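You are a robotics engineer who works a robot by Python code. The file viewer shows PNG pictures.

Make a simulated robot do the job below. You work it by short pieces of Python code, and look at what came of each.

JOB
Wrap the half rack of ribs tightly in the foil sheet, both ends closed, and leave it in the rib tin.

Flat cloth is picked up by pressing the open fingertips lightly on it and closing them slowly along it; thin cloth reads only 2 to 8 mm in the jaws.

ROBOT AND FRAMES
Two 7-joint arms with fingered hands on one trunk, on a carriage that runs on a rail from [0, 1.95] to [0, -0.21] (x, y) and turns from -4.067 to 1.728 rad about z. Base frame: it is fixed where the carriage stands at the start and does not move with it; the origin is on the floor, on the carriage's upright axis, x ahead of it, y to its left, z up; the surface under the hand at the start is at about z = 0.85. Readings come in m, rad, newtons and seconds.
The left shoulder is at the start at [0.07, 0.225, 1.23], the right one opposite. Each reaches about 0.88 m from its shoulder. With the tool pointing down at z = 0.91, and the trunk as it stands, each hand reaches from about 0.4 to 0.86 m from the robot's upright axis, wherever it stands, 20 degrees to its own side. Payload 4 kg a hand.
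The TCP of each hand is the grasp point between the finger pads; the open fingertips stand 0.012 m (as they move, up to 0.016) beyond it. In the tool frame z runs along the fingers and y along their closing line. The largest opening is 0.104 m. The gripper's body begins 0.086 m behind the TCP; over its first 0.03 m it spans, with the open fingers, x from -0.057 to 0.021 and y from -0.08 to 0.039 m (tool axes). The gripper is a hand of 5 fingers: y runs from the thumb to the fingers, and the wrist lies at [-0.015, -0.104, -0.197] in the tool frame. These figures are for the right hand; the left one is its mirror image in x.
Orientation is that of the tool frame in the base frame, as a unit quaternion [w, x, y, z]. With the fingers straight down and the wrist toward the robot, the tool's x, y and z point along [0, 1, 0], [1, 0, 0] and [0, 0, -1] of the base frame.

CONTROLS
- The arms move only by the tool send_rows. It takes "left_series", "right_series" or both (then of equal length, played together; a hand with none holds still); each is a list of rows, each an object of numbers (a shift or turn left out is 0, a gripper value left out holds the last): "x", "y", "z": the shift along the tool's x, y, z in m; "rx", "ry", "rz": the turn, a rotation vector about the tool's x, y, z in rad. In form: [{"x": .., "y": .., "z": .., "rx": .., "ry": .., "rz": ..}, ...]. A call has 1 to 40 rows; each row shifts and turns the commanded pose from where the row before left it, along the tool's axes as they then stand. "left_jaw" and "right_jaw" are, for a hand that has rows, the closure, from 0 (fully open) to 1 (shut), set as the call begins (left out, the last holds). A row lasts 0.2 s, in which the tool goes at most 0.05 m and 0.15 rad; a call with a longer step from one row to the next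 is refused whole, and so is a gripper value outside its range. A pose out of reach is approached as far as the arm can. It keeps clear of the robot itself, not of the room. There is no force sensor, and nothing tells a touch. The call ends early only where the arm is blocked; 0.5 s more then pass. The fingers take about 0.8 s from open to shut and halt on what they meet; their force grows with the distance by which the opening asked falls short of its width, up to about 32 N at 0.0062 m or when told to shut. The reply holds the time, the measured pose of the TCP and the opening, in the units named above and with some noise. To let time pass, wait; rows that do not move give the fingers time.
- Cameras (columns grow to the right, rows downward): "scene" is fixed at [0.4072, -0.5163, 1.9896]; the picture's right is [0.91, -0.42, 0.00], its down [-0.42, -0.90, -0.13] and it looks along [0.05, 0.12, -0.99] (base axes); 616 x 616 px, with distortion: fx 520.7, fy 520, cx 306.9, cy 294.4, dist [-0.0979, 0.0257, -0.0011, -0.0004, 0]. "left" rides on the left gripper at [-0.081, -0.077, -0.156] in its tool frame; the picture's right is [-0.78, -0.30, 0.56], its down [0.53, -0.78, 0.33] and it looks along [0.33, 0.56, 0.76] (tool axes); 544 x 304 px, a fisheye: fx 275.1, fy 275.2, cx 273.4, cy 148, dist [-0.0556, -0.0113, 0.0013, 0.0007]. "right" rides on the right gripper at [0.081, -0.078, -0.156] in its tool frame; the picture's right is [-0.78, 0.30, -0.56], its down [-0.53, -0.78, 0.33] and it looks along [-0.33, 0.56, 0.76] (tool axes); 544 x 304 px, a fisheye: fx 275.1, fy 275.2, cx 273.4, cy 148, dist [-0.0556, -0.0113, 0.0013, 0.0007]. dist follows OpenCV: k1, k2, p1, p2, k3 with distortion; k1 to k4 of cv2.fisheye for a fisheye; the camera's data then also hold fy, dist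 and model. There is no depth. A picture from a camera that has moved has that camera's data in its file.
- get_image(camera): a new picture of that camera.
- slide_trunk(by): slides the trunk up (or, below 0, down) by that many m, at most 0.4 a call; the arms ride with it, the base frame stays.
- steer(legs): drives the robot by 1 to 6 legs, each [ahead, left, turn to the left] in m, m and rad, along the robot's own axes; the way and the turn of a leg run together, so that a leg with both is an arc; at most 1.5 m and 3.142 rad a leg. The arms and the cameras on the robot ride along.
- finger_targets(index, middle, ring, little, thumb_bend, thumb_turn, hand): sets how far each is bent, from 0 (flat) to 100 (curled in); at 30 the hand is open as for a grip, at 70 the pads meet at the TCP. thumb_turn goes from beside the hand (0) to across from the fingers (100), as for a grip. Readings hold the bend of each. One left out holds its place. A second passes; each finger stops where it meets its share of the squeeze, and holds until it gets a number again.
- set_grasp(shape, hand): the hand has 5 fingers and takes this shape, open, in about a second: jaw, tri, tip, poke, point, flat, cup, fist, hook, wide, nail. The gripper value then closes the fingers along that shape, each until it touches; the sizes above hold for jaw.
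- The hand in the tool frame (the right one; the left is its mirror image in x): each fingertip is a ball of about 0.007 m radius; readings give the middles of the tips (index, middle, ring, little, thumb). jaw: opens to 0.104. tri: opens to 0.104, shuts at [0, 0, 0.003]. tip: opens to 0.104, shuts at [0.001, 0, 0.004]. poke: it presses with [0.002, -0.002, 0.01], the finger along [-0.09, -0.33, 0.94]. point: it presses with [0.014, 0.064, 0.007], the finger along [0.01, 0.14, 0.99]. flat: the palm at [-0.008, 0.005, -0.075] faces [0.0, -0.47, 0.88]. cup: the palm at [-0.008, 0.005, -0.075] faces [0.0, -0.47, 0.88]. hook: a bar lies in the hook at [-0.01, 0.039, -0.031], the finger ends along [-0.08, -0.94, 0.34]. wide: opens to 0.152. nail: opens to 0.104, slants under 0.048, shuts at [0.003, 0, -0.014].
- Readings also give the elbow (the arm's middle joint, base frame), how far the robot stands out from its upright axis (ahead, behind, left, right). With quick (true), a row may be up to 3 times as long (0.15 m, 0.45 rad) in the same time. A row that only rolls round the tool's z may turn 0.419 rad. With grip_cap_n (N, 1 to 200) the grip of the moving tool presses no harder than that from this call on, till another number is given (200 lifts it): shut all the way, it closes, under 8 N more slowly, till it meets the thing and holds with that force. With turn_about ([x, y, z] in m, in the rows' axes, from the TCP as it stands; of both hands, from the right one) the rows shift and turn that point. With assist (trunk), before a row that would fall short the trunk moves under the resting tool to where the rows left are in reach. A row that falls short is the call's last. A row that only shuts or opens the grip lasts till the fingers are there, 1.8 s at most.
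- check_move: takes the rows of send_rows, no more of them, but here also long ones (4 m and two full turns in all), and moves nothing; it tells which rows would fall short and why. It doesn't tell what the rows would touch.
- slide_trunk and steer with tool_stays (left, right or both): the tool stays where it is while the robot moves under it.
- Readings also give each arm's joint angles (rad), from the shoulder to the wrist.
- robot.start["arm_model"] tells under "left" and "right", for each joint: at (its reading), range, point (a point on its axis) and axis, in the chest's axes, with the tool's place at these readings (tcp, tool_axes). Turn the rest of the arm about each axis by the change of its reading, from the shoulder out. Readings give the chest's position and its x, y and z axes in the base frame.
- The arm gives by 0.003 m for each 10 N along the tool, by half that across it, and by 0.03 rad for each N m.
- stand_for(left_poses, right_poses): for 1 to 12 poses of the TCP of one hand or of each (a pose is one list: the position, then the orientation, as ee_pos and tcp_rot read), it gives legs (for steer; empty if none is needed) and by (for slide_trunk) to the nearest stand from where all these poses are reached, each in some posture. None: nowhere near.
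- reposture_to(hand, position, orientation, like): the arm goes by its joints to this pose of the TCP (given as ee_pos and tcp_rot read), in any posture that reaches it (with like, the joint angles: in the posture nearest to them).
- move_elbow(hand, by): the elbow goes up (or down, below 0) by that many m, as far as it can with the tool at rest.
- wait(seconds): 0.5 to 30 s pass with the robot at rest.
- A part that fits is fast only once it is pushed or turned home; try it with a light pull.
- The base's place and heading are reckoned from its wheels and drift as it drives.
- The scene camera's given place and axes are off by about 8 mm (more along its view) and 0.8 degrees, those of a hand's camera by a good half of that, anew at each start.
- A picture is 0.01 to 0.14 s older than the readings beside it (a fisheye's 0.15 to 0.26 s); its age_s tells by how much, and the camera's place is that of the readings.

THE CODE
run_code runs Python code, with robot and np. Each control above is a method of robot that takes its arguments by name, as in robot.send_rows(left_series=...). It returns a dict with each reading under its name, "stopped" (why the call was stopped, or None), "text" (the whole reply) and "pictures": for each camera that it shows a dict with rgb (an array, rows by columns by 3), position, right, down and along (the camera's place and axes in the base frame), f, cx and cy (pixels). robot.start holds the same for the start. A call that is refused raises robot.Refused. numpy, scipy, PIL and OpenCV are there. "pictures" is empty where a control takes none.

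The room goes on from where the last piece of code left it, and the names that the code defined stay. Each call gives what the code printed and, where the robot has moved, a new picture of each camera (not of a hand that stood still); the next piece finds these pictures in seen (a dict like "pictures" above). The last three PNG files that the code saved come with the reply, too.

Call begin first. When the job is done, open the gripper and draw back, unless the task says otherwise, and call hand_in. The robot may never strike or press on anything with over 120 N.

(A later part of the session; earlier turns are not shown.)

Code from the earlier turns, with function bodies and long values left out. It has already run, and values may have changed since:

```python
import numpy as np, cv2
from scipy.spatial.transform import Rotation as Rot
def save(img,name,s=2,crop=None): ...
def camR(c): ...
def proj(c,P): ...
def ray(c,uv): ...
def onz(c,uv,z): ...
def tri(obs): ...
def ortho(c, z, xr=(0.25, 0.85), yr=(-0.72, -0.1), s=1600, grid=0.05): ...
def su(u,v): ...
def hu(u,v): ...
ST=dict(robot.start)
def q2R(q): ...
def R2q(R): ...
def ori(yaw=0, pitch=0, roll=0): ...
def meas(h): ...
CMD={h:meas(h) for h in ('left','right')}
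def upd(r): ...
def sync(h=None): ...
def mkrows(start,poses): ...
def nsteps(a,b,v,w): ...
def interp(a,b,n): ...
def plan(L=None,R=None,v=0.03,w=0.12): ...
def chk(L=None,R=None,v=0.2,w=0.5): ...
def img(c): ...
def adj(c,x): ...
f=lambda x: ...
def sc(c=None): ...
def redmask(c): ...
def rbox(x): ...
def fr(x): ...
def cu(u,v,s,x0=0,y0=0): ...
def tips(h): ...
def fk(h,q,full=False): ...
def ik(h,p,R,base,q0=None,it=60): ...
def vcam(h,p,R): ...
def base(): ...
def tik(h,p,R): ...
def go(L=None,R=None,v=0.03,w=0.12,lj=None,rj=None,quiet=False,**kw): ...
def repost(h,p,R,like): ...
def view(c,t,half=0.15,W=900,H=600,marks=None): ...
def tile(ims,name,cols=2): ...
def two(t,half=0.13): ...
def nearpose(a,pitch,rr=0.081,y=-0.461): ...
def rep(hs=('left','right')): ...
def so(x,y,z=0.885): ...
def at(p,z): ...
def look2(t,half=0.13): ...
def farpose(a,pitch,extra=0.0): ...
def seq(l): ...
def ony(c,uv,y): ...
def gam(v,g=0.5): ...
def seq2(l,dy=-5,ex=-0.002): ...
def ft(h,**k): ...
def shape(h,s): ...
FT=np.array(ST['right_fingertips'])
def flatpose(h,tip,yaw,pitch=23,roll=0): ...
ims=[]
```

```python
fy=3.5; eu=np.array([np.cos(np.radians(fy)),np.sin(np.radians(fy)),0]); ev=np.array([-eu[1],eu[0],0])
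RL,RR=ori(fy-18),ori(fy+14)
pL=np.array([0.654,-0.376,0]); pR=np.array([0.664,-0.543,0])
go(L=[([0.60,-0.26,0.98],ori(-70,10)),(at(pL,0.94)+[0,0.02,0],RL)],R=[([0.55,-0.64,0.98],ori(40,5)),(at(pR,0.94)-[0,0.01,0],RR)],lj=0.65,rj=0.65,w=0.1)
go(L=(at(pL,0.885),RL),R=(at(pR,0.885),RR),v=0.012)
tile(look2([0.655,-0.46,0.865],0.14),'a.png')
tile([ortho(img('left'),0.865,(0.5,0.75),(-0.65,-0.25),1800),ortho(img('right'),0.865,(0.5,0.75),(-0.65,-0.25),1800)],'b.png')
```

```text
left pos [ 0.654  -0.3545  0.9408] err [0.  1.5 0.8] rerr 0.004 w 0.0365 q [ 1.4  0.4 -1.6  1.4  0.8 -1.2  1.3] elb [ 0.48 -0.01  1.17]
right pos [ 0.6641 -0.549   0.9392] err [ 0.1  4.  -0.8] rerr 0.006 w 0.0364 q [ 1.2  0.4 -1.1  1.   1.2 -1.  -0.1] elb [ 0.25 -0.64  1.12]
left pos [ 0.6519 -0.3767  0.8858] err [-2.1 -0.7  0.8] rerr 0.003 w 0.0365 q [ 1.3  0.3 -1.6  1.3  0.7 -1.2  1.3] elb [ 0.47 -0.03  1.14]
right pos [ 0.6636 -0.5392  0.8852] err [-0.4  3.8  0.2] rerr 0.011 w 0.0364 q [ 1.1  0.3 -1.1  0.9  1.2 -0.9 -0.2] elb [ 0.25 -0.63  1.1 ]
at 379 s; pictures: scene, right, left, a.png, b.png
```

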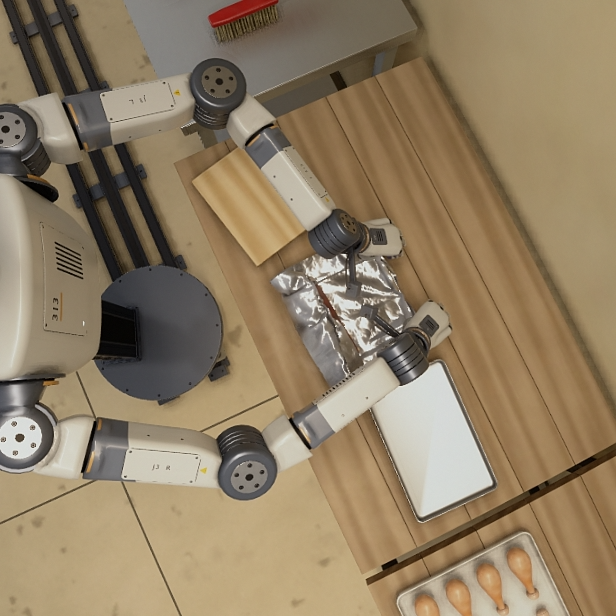

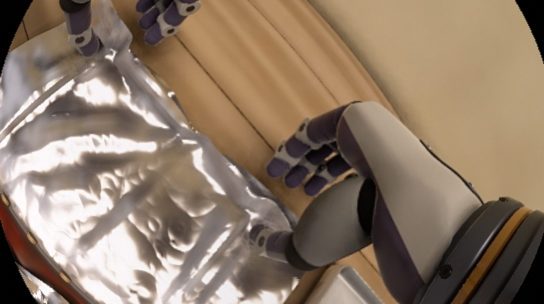

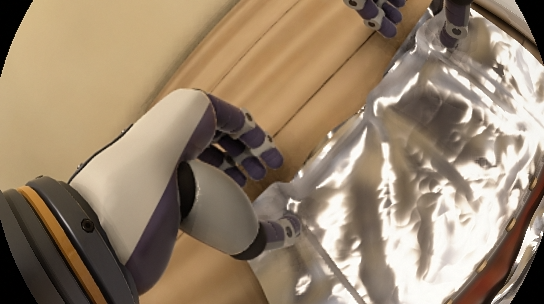

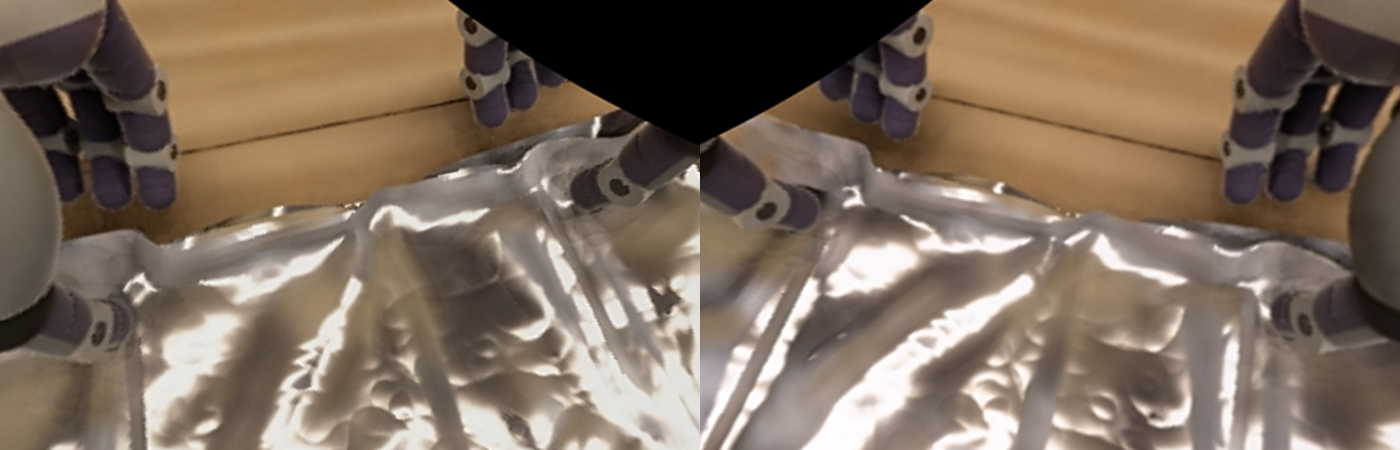

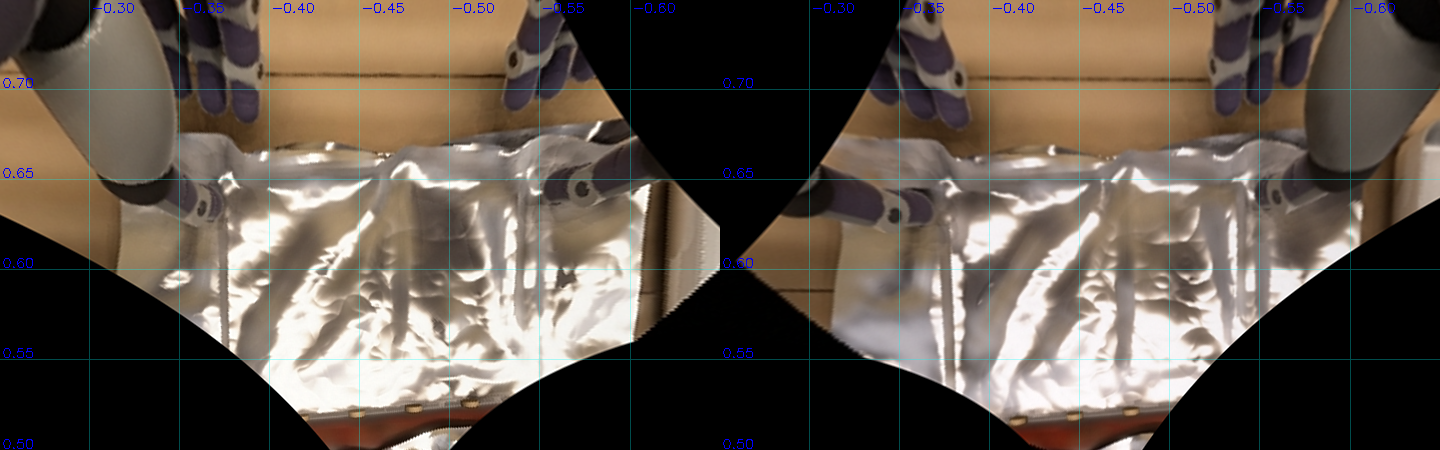

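```python
pL=np.array([0.656,-0.374,0]); pR=np.array([0.663,-0.545,0])
go(L=(at(pL,0.8645),RL),R=(at(pR,0.8645),RR),v=0.005)
go(L=[(None,None)]*1,R=[(None,None)]*1,lj=0.82,rj=0.82,quiet=True,grip_cap_n=13)
go(L=[(None,None)]*6,R=[(None,None)]*6,lj=1,rj=1)
go(L=(at(pL,0.89),RL),R=(at(pR,0.89),RR),v=0.005)
tile(look2([0.61,-0.46,0.875],0.16),'a.png'); save(ortho(sc(),0.885,(0.35,0.75),(-0.7,-0.25),2000),'b.png',1)
```

```text
left pos [ 0.6565 -0.3749  0.865 ] err [ 0.5 -0.9  0.5] rerr 0.003 w 0.0365 q [ 1.3  0.3 -1.6  1.3  0.7 -1.1  1.3] elb [ 0.47 -0.03  1.13]
right pos [ 0.6615 -0.5427  0.8624] err [-1.5  2.3 -2.1] rerr 0.011 w 0.0364 q [ 1.1  0.3 -1.1  0.9  1.2 -0.9 -0.2] elb [ 0.25 -0.62  1.09]
left pos [ 0.6561 -0.3752  0.8654] err [ 0.1 -1.2  0.9] rerr 0.003 w 0.0 q [ 1.3  0.3 -1.6  1.3  0.7 -1.1  1.3] elb [ 0.47 -0.04  1.14]
right pos [ 0.6612 -0.5427  0.8625] err [-1.8  2.3 -2. ] rerr 0.011 w 0.004 q [ 1.1  0.3 -1.1  0.9  1.2 -0.9 -0.2] elb [ 0.25 -0.62  1.09]
left pos [ 0.6549 -0.3731  0.8902] err [-1.1  0.9  0.2] rerr 0.003 w 0.0 q [ 1.3  0.3 -1.6  1.3  0.7 -1.1  1.3] elb [ 0.47 -0.03  1.15]
right pos [ 0.6616 -0.5436  0.889 ] err [-1.4  1.4 -1. ] rerr 0.009 w 0.0036 q [ 1.1  0.3 -1.1  0.9  1.2 -0.9 -0.2] elb [ 0.25 -0.63  1.11]
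at 386 s; pictures: scene, right, left, a.png, b.png
```

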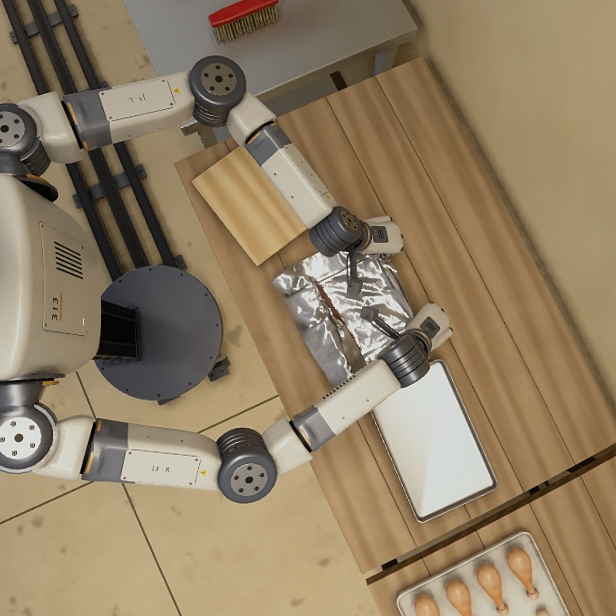

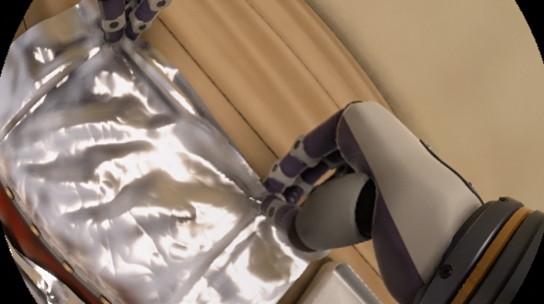

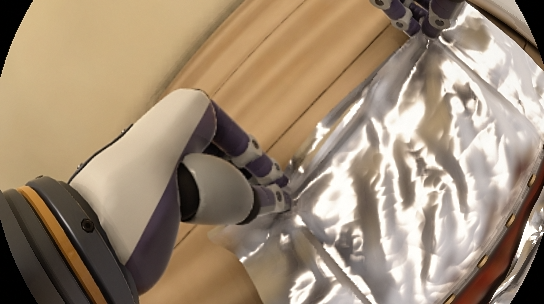

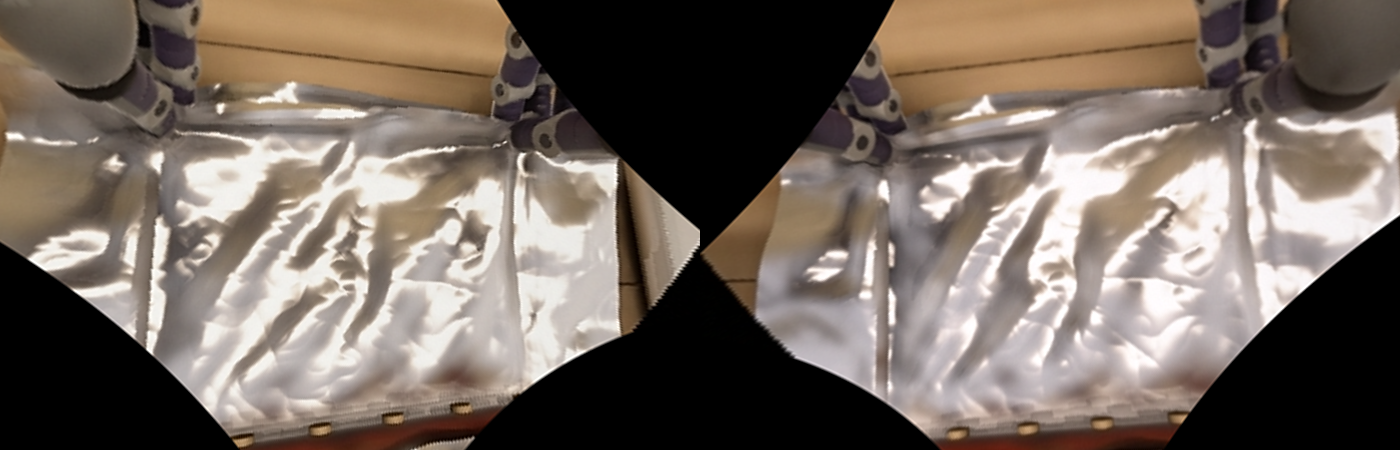

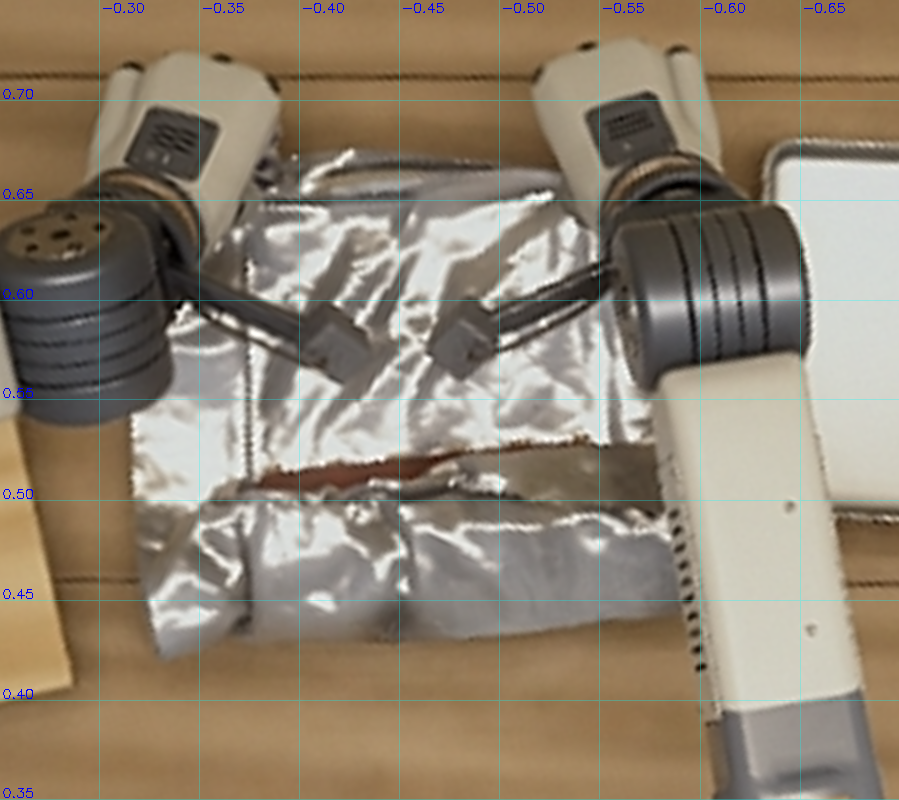

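```python
fy=5.0; eu=np.array([np.cos(np.radians(fy)),np.sin(np.radians(fy)),0]); ev=np.array([-eu[1],eu[0],0])
O=np.array([0.521,-0.462,0])
W={}
for h,R in (('left',RL),('right',RR)):
    d=CMD[h][0]-O; W[h]=(d@eu,d@ev,np.hypot(d@eu+0.012,0.027),R); print(h,W[h][:3])
def invol(L,a,r=0.014):
    ar=np.radians(a)
    if a<=90: c=np.array([-0.012,0.853+r]); used=r*ar
    elif a<=180: c=np.array([-0.012,0.892-r]); used=r*ar+(0.039-2*r)
    else: c=np.array([-0.086+r,0.892-r]); used=r*ar+(0.039-2*r)+(0.088-2*r)
    t=c+r*np.array([np.sin(ar),-np.cos(ar)])
    return t+(L-used)*np.array([np.cos(ar),np.sin(ar)])
def fp(a,pitch,ex=0):
    Q=Rot.from_rotvec(-ev*np.radians(pitch)).as_matrix(); o=[]
    for h in ('left','right'):
        u,z=invol(W[h][2]+ex,a)
        o.append((O+u*eu+W[h][1]*ev+[0,0,z]-0.010*(Q@[0,0,-1]),Q@W[h][3]))
    return o
def seq3(l):
    ps=[fp(*x) for x in l]; return dict(L=[p[0] for p in ps],R=[p[1] for p in ps])
for a in (10,90,180,225): print(a,[x[0] for x in fp(a,0 if a<100 else 25)])
chk(**seq3([(30,0),(60,0),(90,5),(120,14),(150,22),(180,26),(225,26)]))
go(**seq3([(20,0),(30,0),(40,0),(50,0),(60,0),(70,0),(80,2),(90,5),(100,8)]),v=0.01,w=0.06)
ims=look2([0.50,-0.46,0.90],0.16)
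go(**seq3([(110,11),(120,14),(130,17),(140,20)]),v=0.008,w=0.06)
ims+=look2([0.48,-0.46,0.89],0.16); tile(ims,'a.png'); save(ortho(sc(),0.885,(0.35,0.75),(-0.7,-0.25),2000),'b.png',1)
```

```text
left (np.float64(0.14215598960417958), np.float64(0.07589910816113977), np.float64(0.15650261700956927))
right (np.float64(0.13422572048097225), np.float64(-0.09506027541178236), np.float64(0.14869754984591854))
10 [array([ 0.656, -0.374,  0.89 ]), array([ 0.6632, -0.545 ,  0.8886])]
90 [array([ 0.5164, -0.3862,  1.0115]), array([ 0.5313, -0.5565,  1.0037])]
180 [array([ 0.3971, -0.3967,  0.9011]), array([ 0.4198, -0.5663,  0.9011])]
225 [array([ 0.4071, -0.3958,  0.8754]), array([ 0.4275, -0.5656,  0.8809])]
every row is in reach
left fingertips at the last pose, as now bent (base frame): [[0.413, -0.4, 0.873], [0.413, -0.385, 0.874], [0.413, -0.368, 0.879], [0.412, -0.356, 0.894], [0.403, -0.393, 0.87]]
right fingertips at the last pose, as now bent (base frame): [[0.433, -0.557, 0.878], [0.435, -0.573, 0.88], [0.436, -0.589, 0.882], [0.438, -0.604, 0.896], [0.423, -0.566, 0.876]]
left pos [ 0.4944 -0.3884  1.0113] err [ 0.6 -0.2  1.7] rerr 0.003 w 0.0 q [ 1.5  0.3 -1.6  1.9  0.7 -1.7  1.7] elb [ 0.48 -0.05  1.2 ]
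right pos [ 0.5074 -0.5564  1.0011] err [-2.7  2.  -0.8] rerr 0.007 w 0.0036 q [ 1.1  0.9 -1.1  1.9  1.1 -1.   0.3] elb [ 0.11 -0.75  1.13]
left pos [ 0.4217 -0.3953  0.9708] err [-1.4 -0.9  1.1] rerr 0.003 w 0.0 q [ 1.4  0.1 -1.8  2.   0.5 -2.   1.9] elb [ 0.46 -0.11  1.18]
right pos [ 0.4422 -0.563   0.9623] err [-1.7  1.2 -2.3] rerr 0.008 w 0.0036 q [ 0.8  1.1 -1.   2.1  0.8 -0.6  0.4] elb [ 0.   -0.77  1.12]
at 395 s; pictures: scene, right, left, a.png, b.png
```

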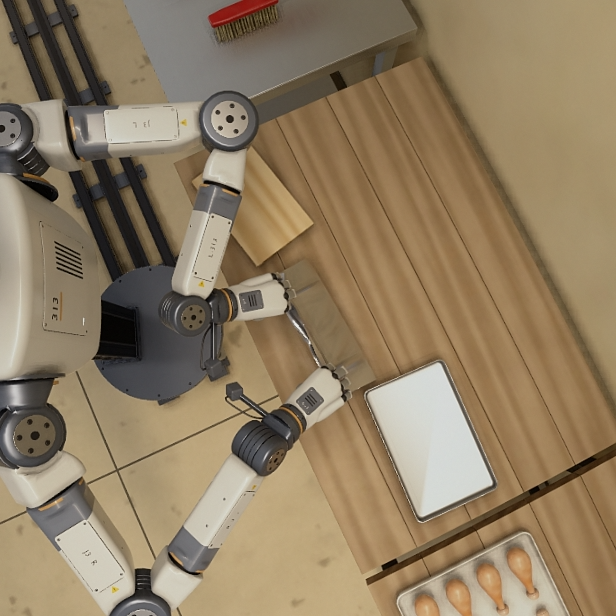

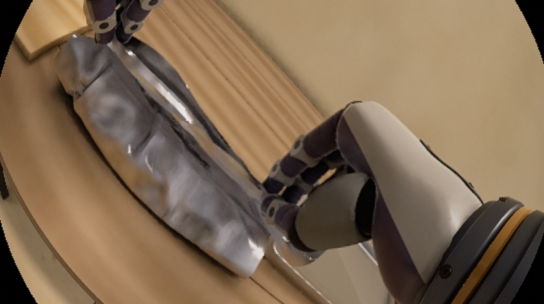

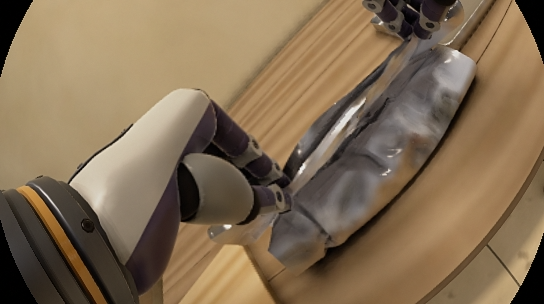

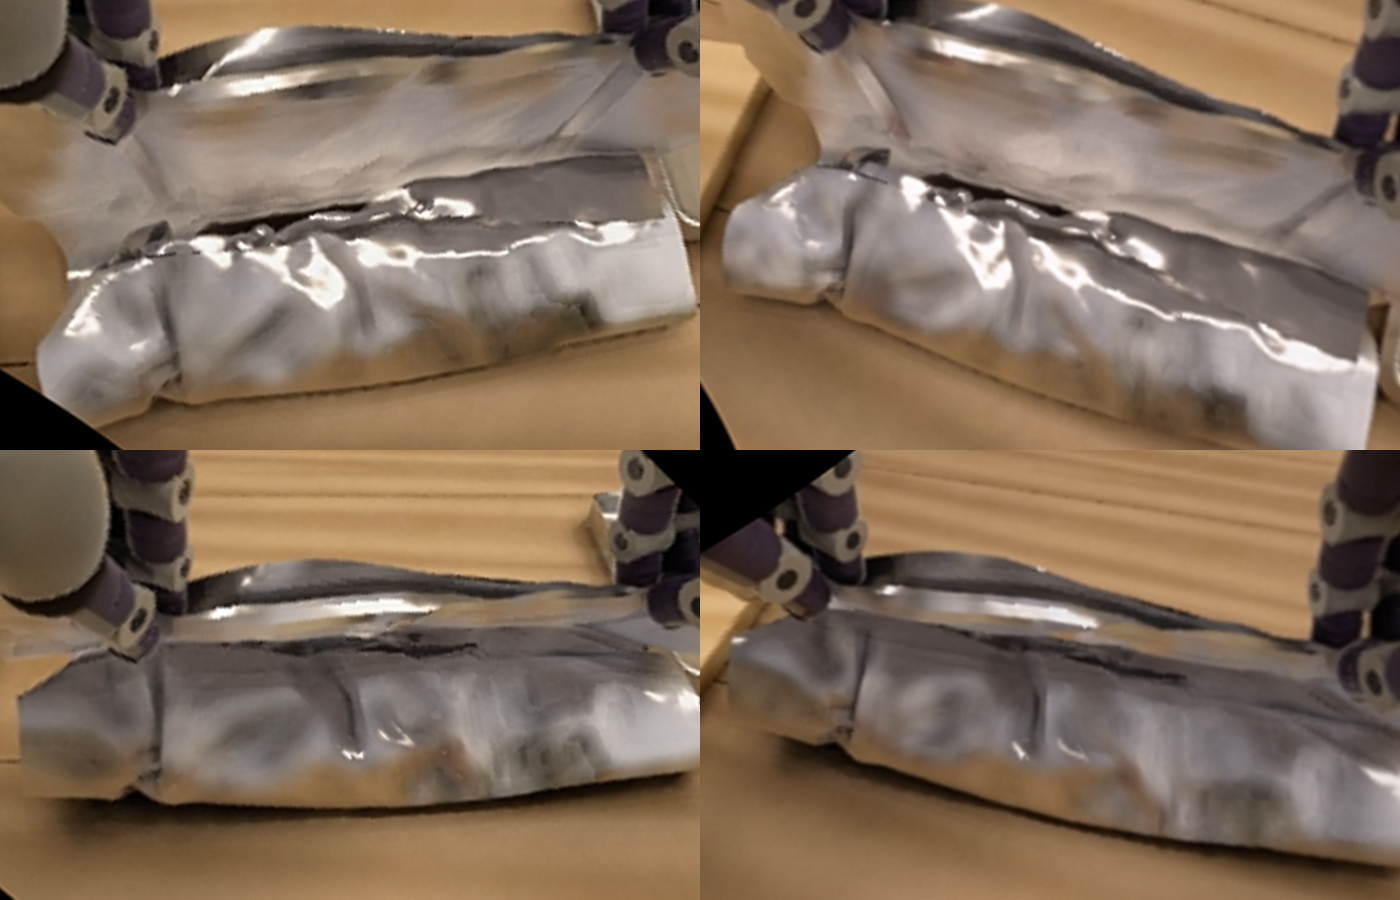

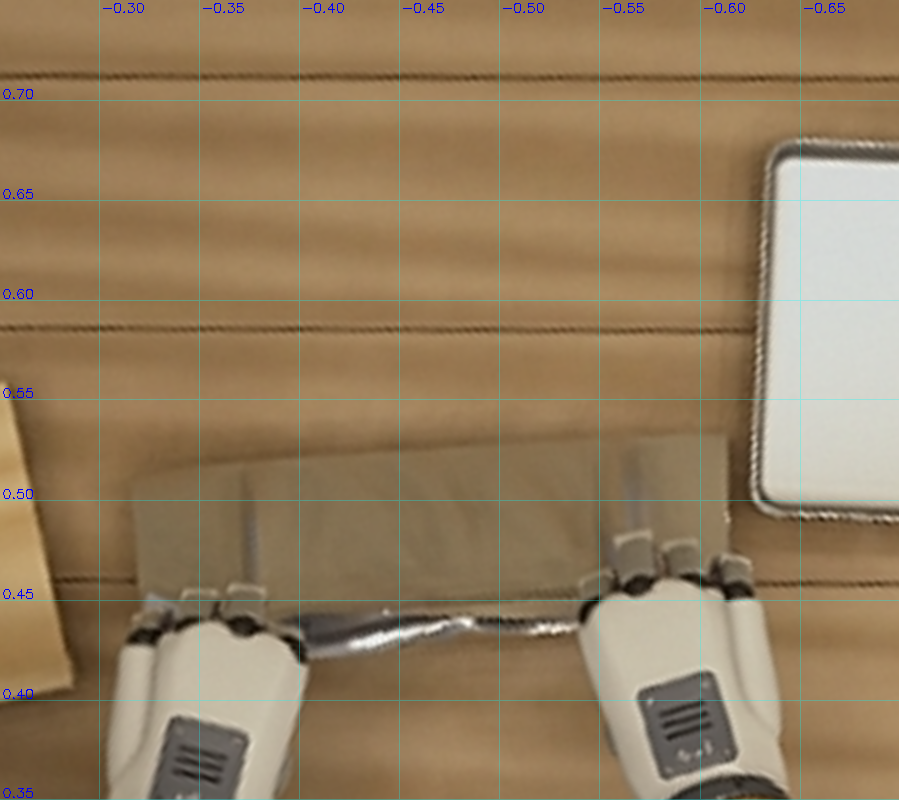

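```python
go(**seq3([(150,22),(160,24),(170,25),(180,26)]),v=0.007,w=0.06)
ims=look2([0.45,-0.47,0.885],0.15)
go(**seq3([(195,26),(210,26),(222,26)]),v=0.005,w=0.06)
ims+=look2([0.45,-0.47,0.88],0.15); tile(ims,'a.png'); save(ortho(sc(),0.885,(0.35,0.75),(-0.7,-0.25),2000),'b.png',1)
```

```text
left pos [ 0.3983 -0.397   0.9012] err [ 1.4 -0.3  0.2] rerr 0.003 w 0.0 q [ 1.3 -0.  -2.   1.9  0.3 -2.   2. ] elb [ 0.44 -0.14  1.13]
right pos [ 0.4185 -0.565   0.8987] err [-1.1  1.3 -2.3] rerr 0.009 w 0.004 q [ 0.4  1.2 -0.9  2.1  0.4 -0.4  0.6] elb [-0.04 -0.75  1.1 ]
left pos [ 0.4051 -0.3965  0.8772] err [-0.7 -0.6  0.7] rerr 0.003 w 0.0 q [ 1.3 -0.  -2.   1.9  0.3 -2.   2. ] elb [ 0.44 -0.14  1.12]
right pos [ 0.4246 -0.5648  0.8802] err [-1.9  0.9 -1.5] rerr 0.006 w 0.004 q [ 0.4  1.1 -0.9  2.   0.3 -0.4  0.6] elb [-0.03 -0.75  1.08]
at 400 s; pictures: scene, right, left, a.png, b.png
```

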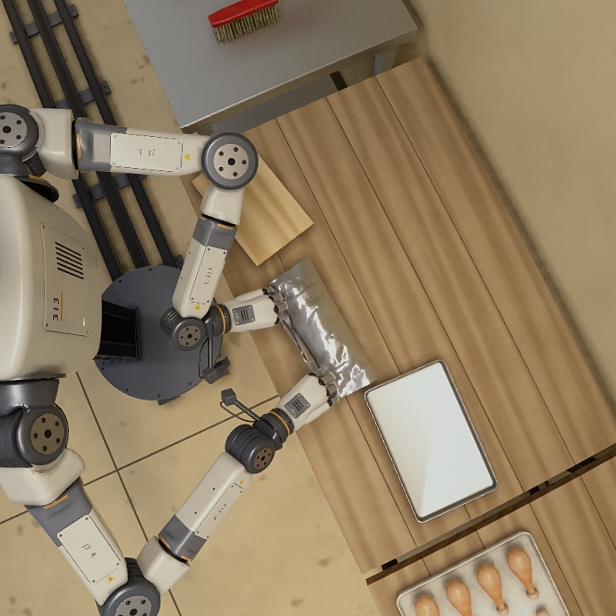

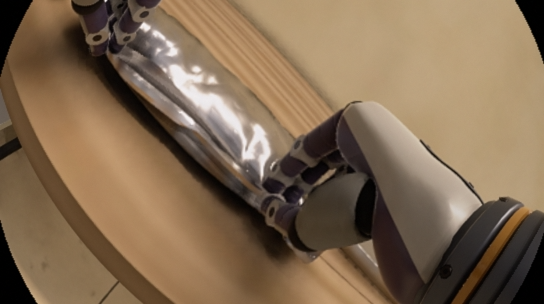

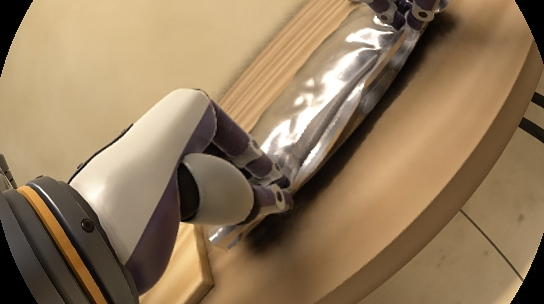

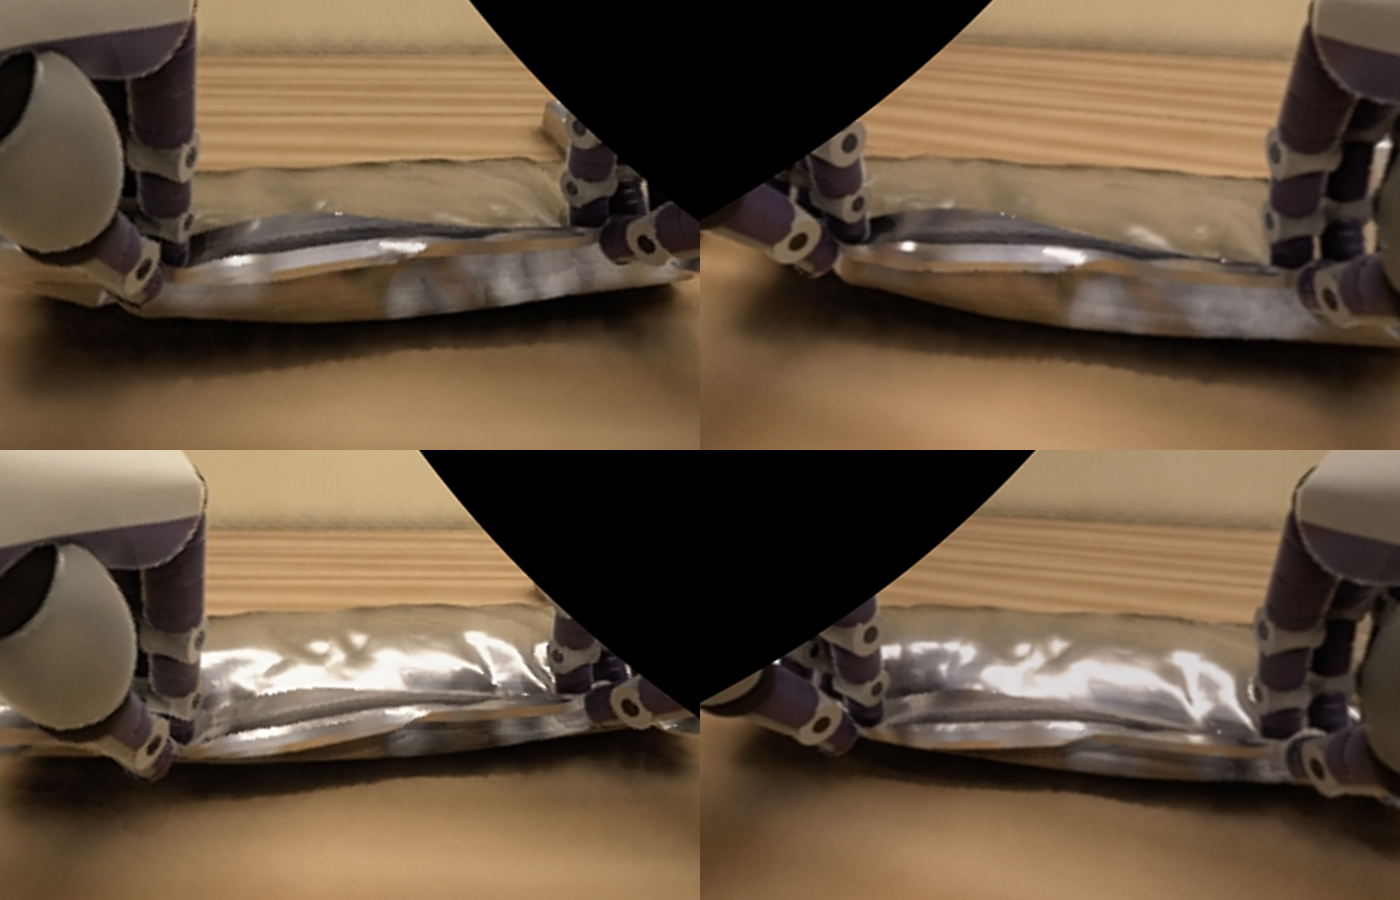

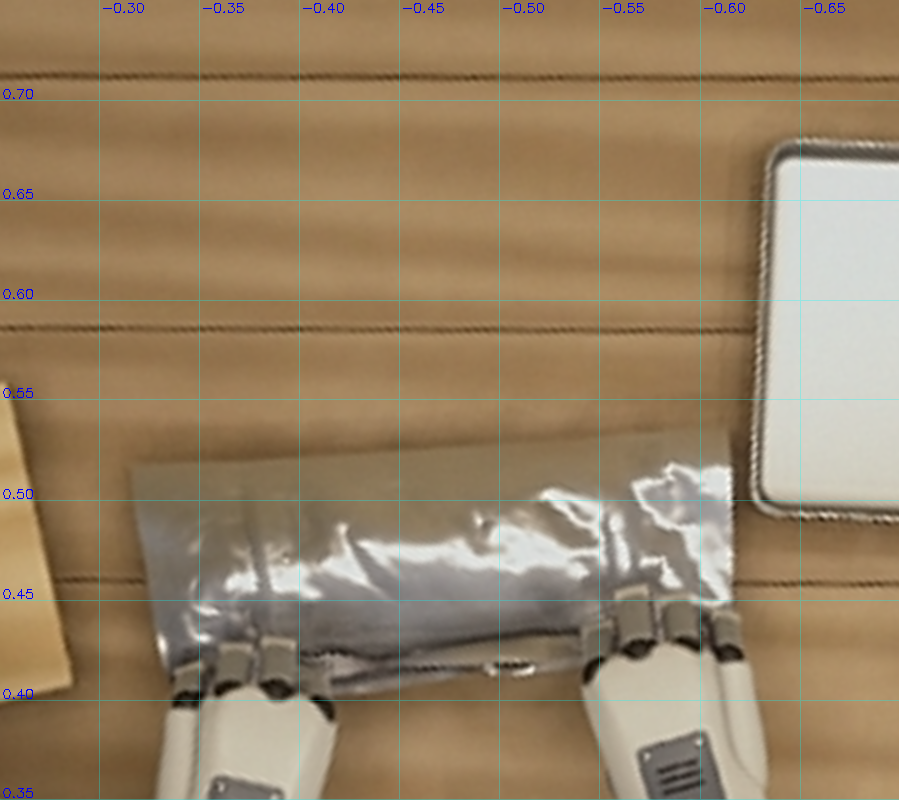

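```python
a,b=fp(235,18)
a=(np.array([0.412,-0.395,0.8665]),a[1]); b=(np.array([0.429,-0.565,0.868]),b[1])
go(L=a,R=b,v=0.003,w=0.04)
go(L=(a[0]-0.008*eu,a[1]),R=(b[0]-0.008*eu,b[1]),lj=0.75,rj=0.75,v=0.003)
go(L=(a[0]-0.018*eu+[0,0,0.05],a[1]),R=(b[0]-0.018*eu+[0,0,0.05],b[1]),v=0.008)
wl=[([0.43,-0.35,0.99],ori(-35,10)),([0.50,-0.26,1.0],ori(-65,10)),([0.56,-0.21,0.94],ori(-90,25))]
wr=[([0.43,-0.58,0.98],ori(25,10)),([0.47,-0.65,0.98],ori(45,15)),([0.49,-0.69,0.94],ori(66,25))]
chk(L=wl,R=wr)
go(L=wl,R=wr,v=0.025,w=0.1)
tile([view(img('left'),[0.47,-0.38,0.88],0.11),view(img('right'),[0.48,-0.56,0.88],0.11)],'a.png',1); save(ortho(sc(),0.885,(0.35,0.75),(-0.7,-0.25),2000),'b.png',1)
```

```text
left pos [ 0.4117 -0.3962  0.8687] err [-0.3 -1.2  2.2] rerr 0.004 w 0.0 q [ 1.3  0.1 -2.   1.9  0.3 -1.8  2. ] elb [ 0.45 -0.12  1.12]
right pos [ 0.4271 -0.5635  0.8699] err [-1.9  1.5  1.9] rerr 0.014 w 0.0042 q [ 0.6  1.1 -1.1  2.   0.5 -0.5  0.5] elb [-0.   -0.76  1.1 ]
left pos [ 0.4035 -0.3955  0.8676] err [-0.5  0.2  1.1] rerr 0.003 w 0.0293 q [ 1.3  0.1 -2.   1.9  0.3 -1.8  2. ] elb [ 0.44 -0.12  1.12]
right pos [ 0.4191 -0.5657  0.8678] err [-1.9 -0.  -0.2] rerr 0.010 w 0.0256 q [ 0.6  1.1 -1.1  2.   0.5 -0.5  0.5] elb [-0.01 -0.76  1.1 ]
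left pos [ 0.3943 -0.3962  0.9169] err [0.2 0.4 0.4] rerr 0.004 w 0.0256 q [ 1.3  0.  -1.9  2.   0.4 -1.9  2. ] elb [ 0.45 -0.13  1.14]
right pos [ 0.4094 -0.5664  0.9161] err [-1.7  0.2 -1.9] rerr 0.008 w 0.0244 q [ 0.7  1.2 -1.1  2.1  0.6 -0.5  0.5] elb [-0.02 -0.77  1.13]
every row is in reach
left fingertips at the last pose, as now bent (base frame): [[0.554, -0.229, 0.945], [0.571, -0.229, 0.945], [0.587, -0.229, 0.949], [0.602, -0.225, 0.961], [0.56, -0.192, 0.929]]
right fingertips at the last pose, as now bent (base frame): [[0.491, -0.668, 0.942], [0.507, -0.675, 0.942], [0.521, -0.683, 0.945], [0.533, -0.691, 0.958], [0.482, -0.705, 0.925]]
left pos [ 0.5614 -0.2088  0.9412] err [1.4 1.2 1.2] rerr 0.008 w 0.0256 q [ 1.2  1.1 -1.5  1.7  2.5 -0.6 -1.3] elb [0.39 0.21 1.17]
right pos [ 0.4883 -0.6883  0.9375] err [-1.7  1.7 -2.5] rerr 0.014 w 0.0244 q [ 1.   0.7 -0.9  0.8  2.2 -1.5 -1.7] elb [ 0.14 -0.72  1.11]
at 408 s; pictures: scene, right, left, a.png, b.png
```

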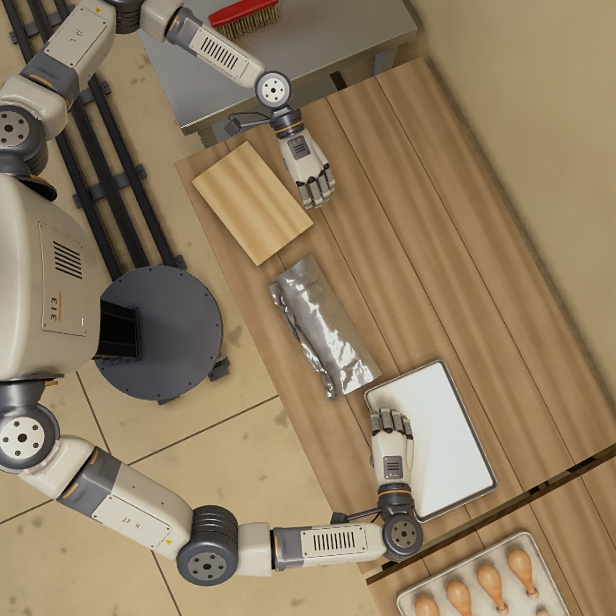

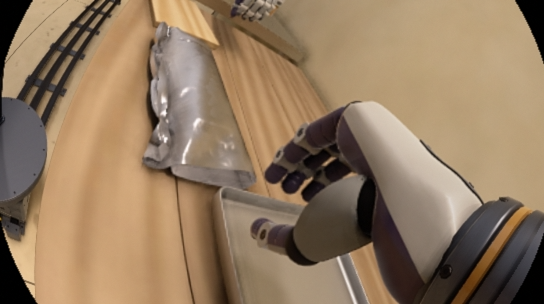

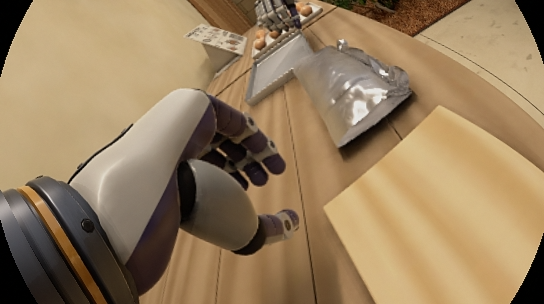

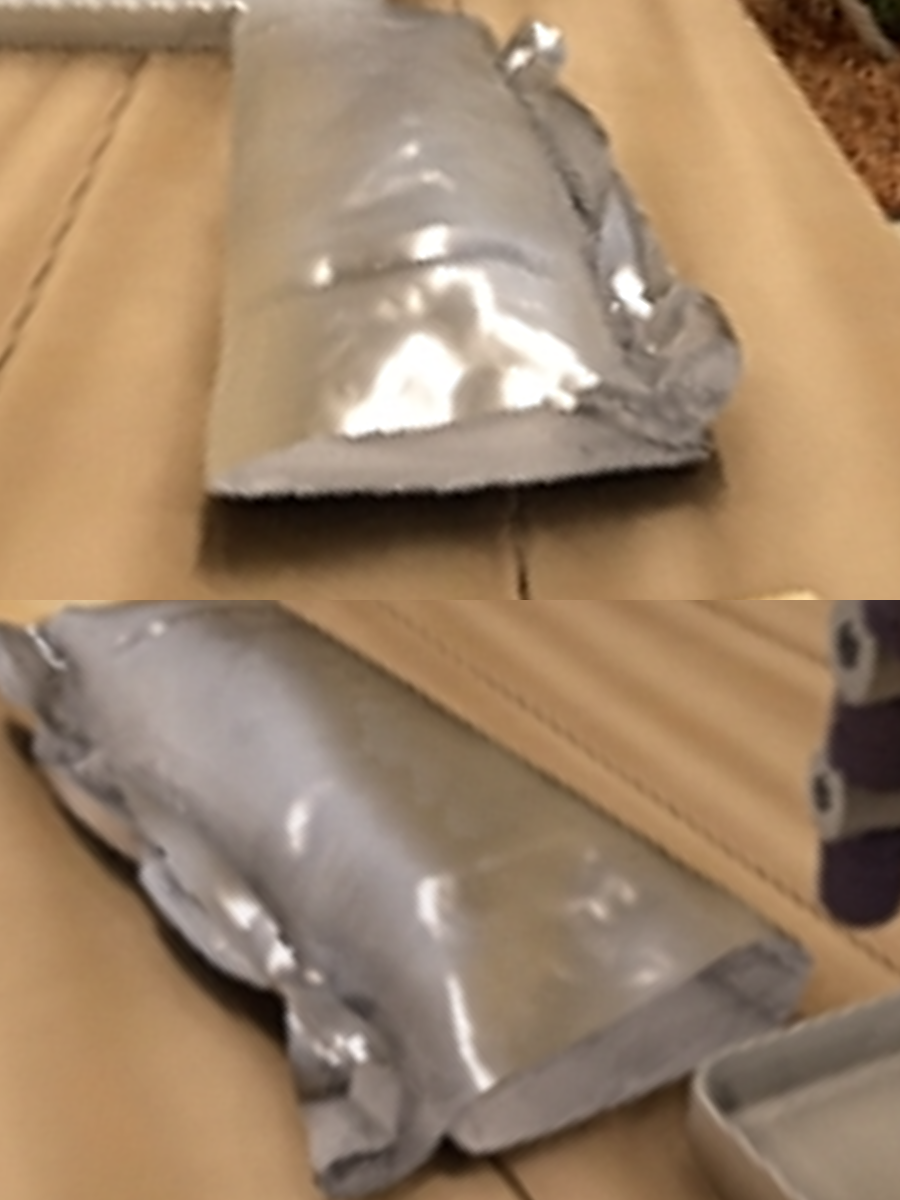

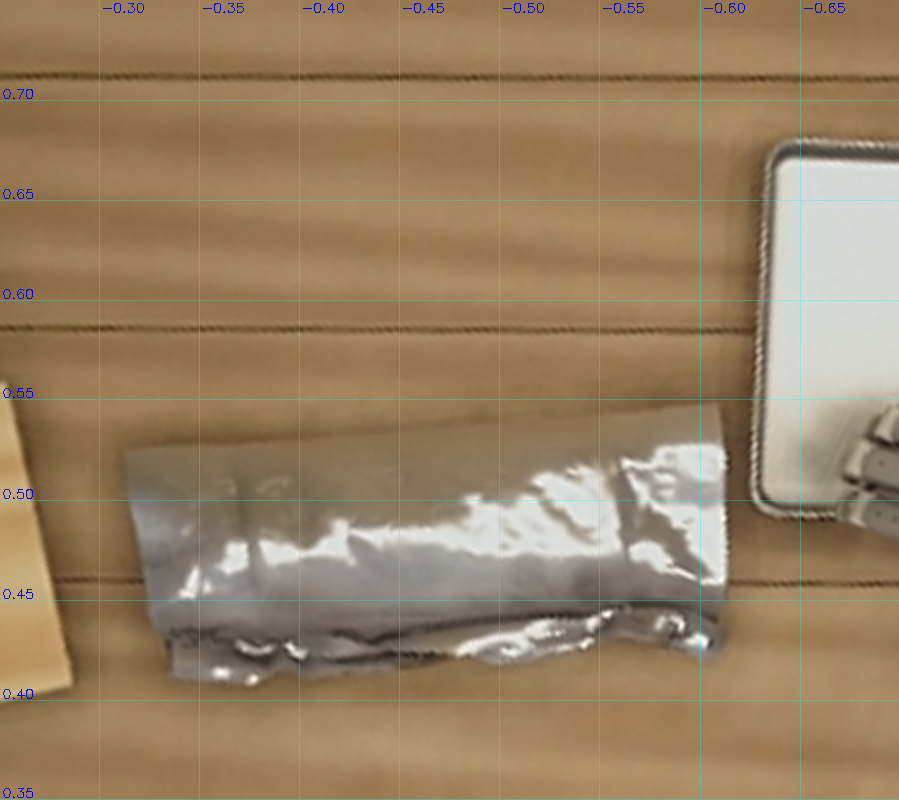

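```python
go(R=[([0.47,-0.64,0.98],ori(40,10)),([0.478,-0.52,0.95],ori(4.5,0))],w=0.1,quiet=True)
shape('right','wide')
go(R=[(None,None)]*3,rj=0.12); print(ST['right_fingertips'])
Rm=ori(4.5,0); ims=[]
def cx(y): return 0.487+(-0.463-y)*0.078
y=-0.515
go(R=([cx(y)-0.003,y,0.93],Rm),quiet=True)
go(R=([cx(y)-0.003,y,0.867],Rm),v=0.008); print(tips('right'))
ims+=look2([0.46,-0.49,0.88],0.12)
go(R=[(None,None)]*6,rj=0.55,grip_cap_n=10); print(tips('right'))
ims+=look2([0.46,-0.49,0.88],0.12); tile(ims,'a.png')
```

```text
right wide [15.0, 19.0, 14.0, 5.0, 2.0, 100.0] [[0.0061, 0.0806, -0.0141], [-0.0108, 0.0793, -0.0099], [-0.0277, 0.0811, -0.0154], [-0.0462, 0.0739, -0.0331], [-0.0007, -0.0818, -0.0133]]
right pos [ 0.4759 -0.5191  0.9472] err [-2.1  0.9 -2.8] rerr 0.008 w 0.1332 q [ 1.1  0.8 -1.2  2.   0.8 -1.1  0.7] elb [ 0.12 -0.74  1.12]
[[0.006, 0.0725, -0.0061], [-0.0108, 0.0741, -0.006], [-0.0272, 0.075, -0.0101], [-0.0434, 0.0707, -0.0301], [-0.0014, -0.0731, -0.0069]]
right pos [ 0.4869 -0.5147  0.8639] err [-1.2  0.3 -3.1] rerr 0.008 w 0.1333 q [ 1.   0.8 -1.3  1.8  0.7 -1.   0.7] elb [ 0.12 -0.72  1.09]
[[ 0.5586 -0.5027  0.8704]
 [ 0.5616 -0.5193  0.8703]
 [ 0.5646 -0.5353  0.8737]
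 [ 0.5608 -0.552   0.8945]
 [ 0.4125 -0.5209  0.8703]]
right pos [ 0.4865 -0.5147  0.8639] err [-1.6  0.3 -3.1] rerr 0.008 w 0.0821 q [ 1.   0.8 -1.3  1.8  0.7 -1.   0.7] elb [ 0.12 -0.72  1.09]
[[ 0.5325 -0.5058  0.8597]
 [ 0.5348 -0.5216  0.8597]
 [ 0.5344 -0.5369  0.8642]
 [ 0.5344 -0.5535  0.8777]
 [ 0.433  -0.5178  0.8613]]
at 418 s; pictures: scene, right, a.png
```

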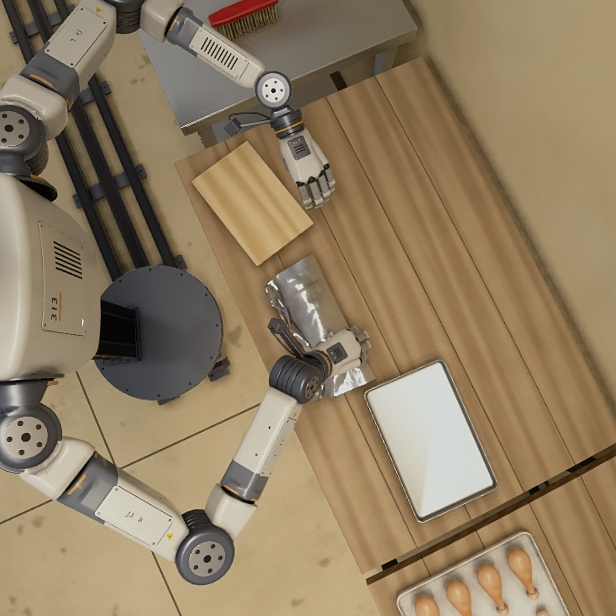

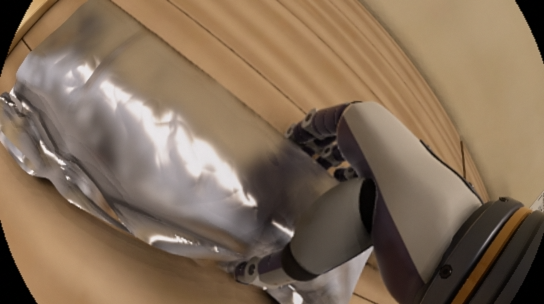

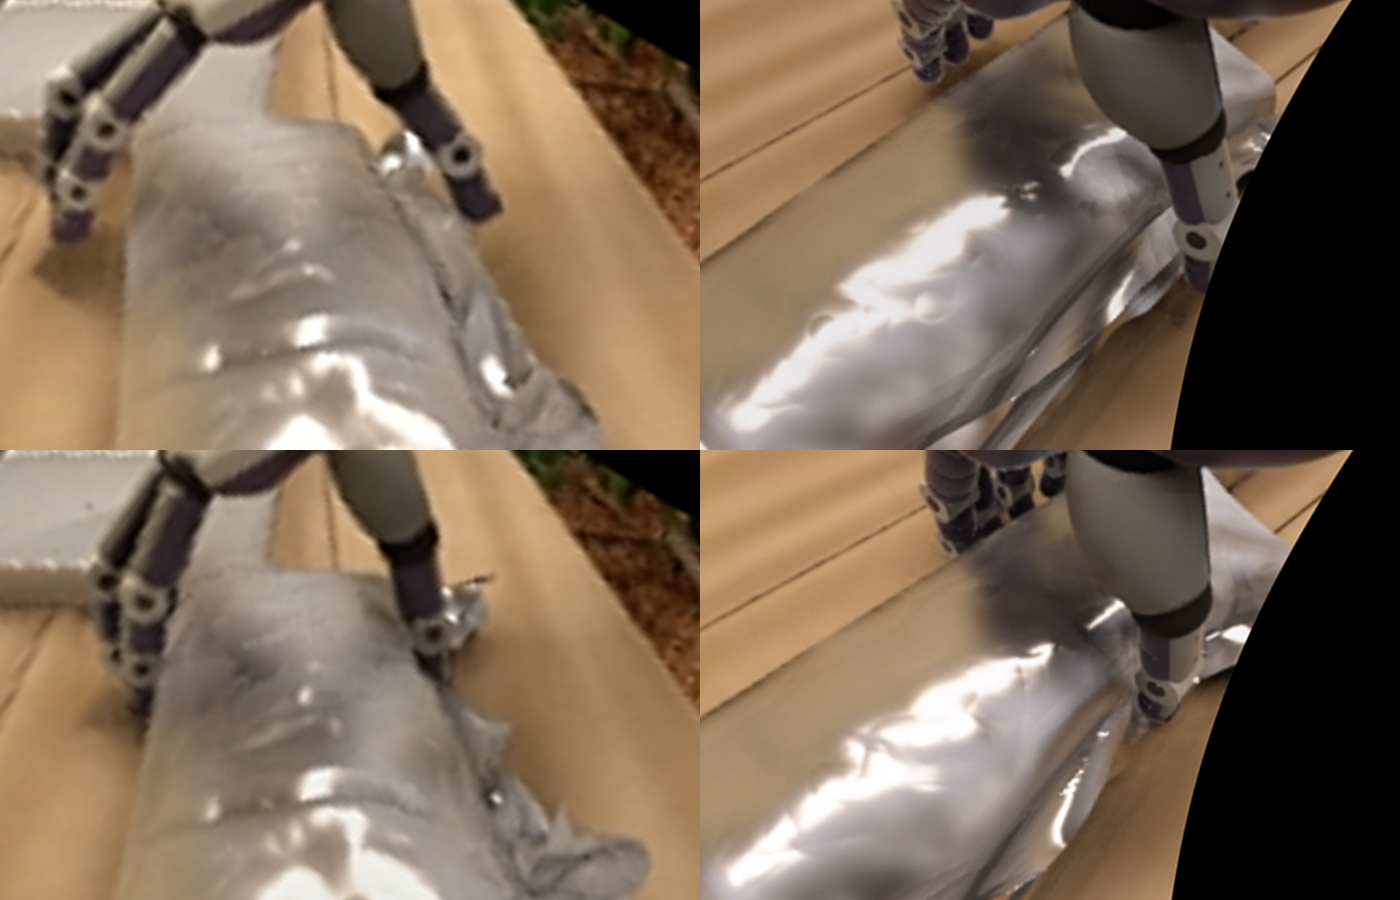

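```python
ims=[]
go(R=[(None,None)]*3,rj=0.14,quiet=True)
go(R=(at(CMD['right'][0],0.93),None),v=0.012,quiet=True)
Rm=ori(2,0)
go(R=([0.478,-0.395,0.93],Rm),v=0.02,quiet=True)
go(R=([0.478,-0.395,0.868],Rm),v=0.008,quiet=True)
go(R=[(None,None)]*6,rj=0.55); print(tips('right')[[1,4]])
ims+=look2([0.46,-0.40,0.88],0.12)
go(R=[(None,None)]*3,rj=0.14,quiet=True)
go(R=(at(CMD['right'][0],0.93),None),v=0.012,quiet=True)
go(R=([0.46,-0.60,0.97],ori(25,5)),quiet=True)
ims+=look2([0.47,-0.45,0.88],0.15)
tile(ims,'a.png'); save(ortho(sc(),0.885,(0.35,0.75),(-0.7,-0.25),2000),'b.png',1)
```

```text
right pos [ 0.4749 -0.3948  0.8655] err [-3.1  0.2 -2.5] rerr 0.011 w 0.084 q [ 0.9  0.5 -1.4  1.9  0.5 -1.2  1. ] elb [ 0.18 -0.67  1.06]
[[ 0.5221 -0.4035  0.8612]
 [ 0.4204 -0.396   0.8638]]
STOPPED: stopped in row 1 (right hand): the arm was blocked; the commanded pose is now the measured one
t: 428.1
right joints allow a turn about the tool's z of: [2.094, -3.665]
stopped in row 1 (right hand): the arm was blocked; the commanded pose is now the measured one
right pos [ 0.4754 -0.3947  0.866 ] err [-2.6  0.3 -2. ] rerr 0.009 w 0.0991 q [ 0.9  0.5 -1.4  1.9  0.5 -1.2  1. ] elb [ 0.18 -0.67  1.06]
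Traceback (most recent call last):
  File "code74", line 10, in <module>
    go(R=[(None,None)]*3,rj=0.14,quiet=True)
    ~~^^^^^^^^^^^^^^^^^^^^^^^^^^^^^^^^^^^^^^
  File "code15", line 14, in go
    rep(out.keys()); sync(); raise RuntimeError('stopped/short')
                             ^^^^^^^^^^^^^^^^^^^^^^^^^^^^^^^^^^^
RuntimeError: stopped/short
at 428 s; pictures: scene, right
```

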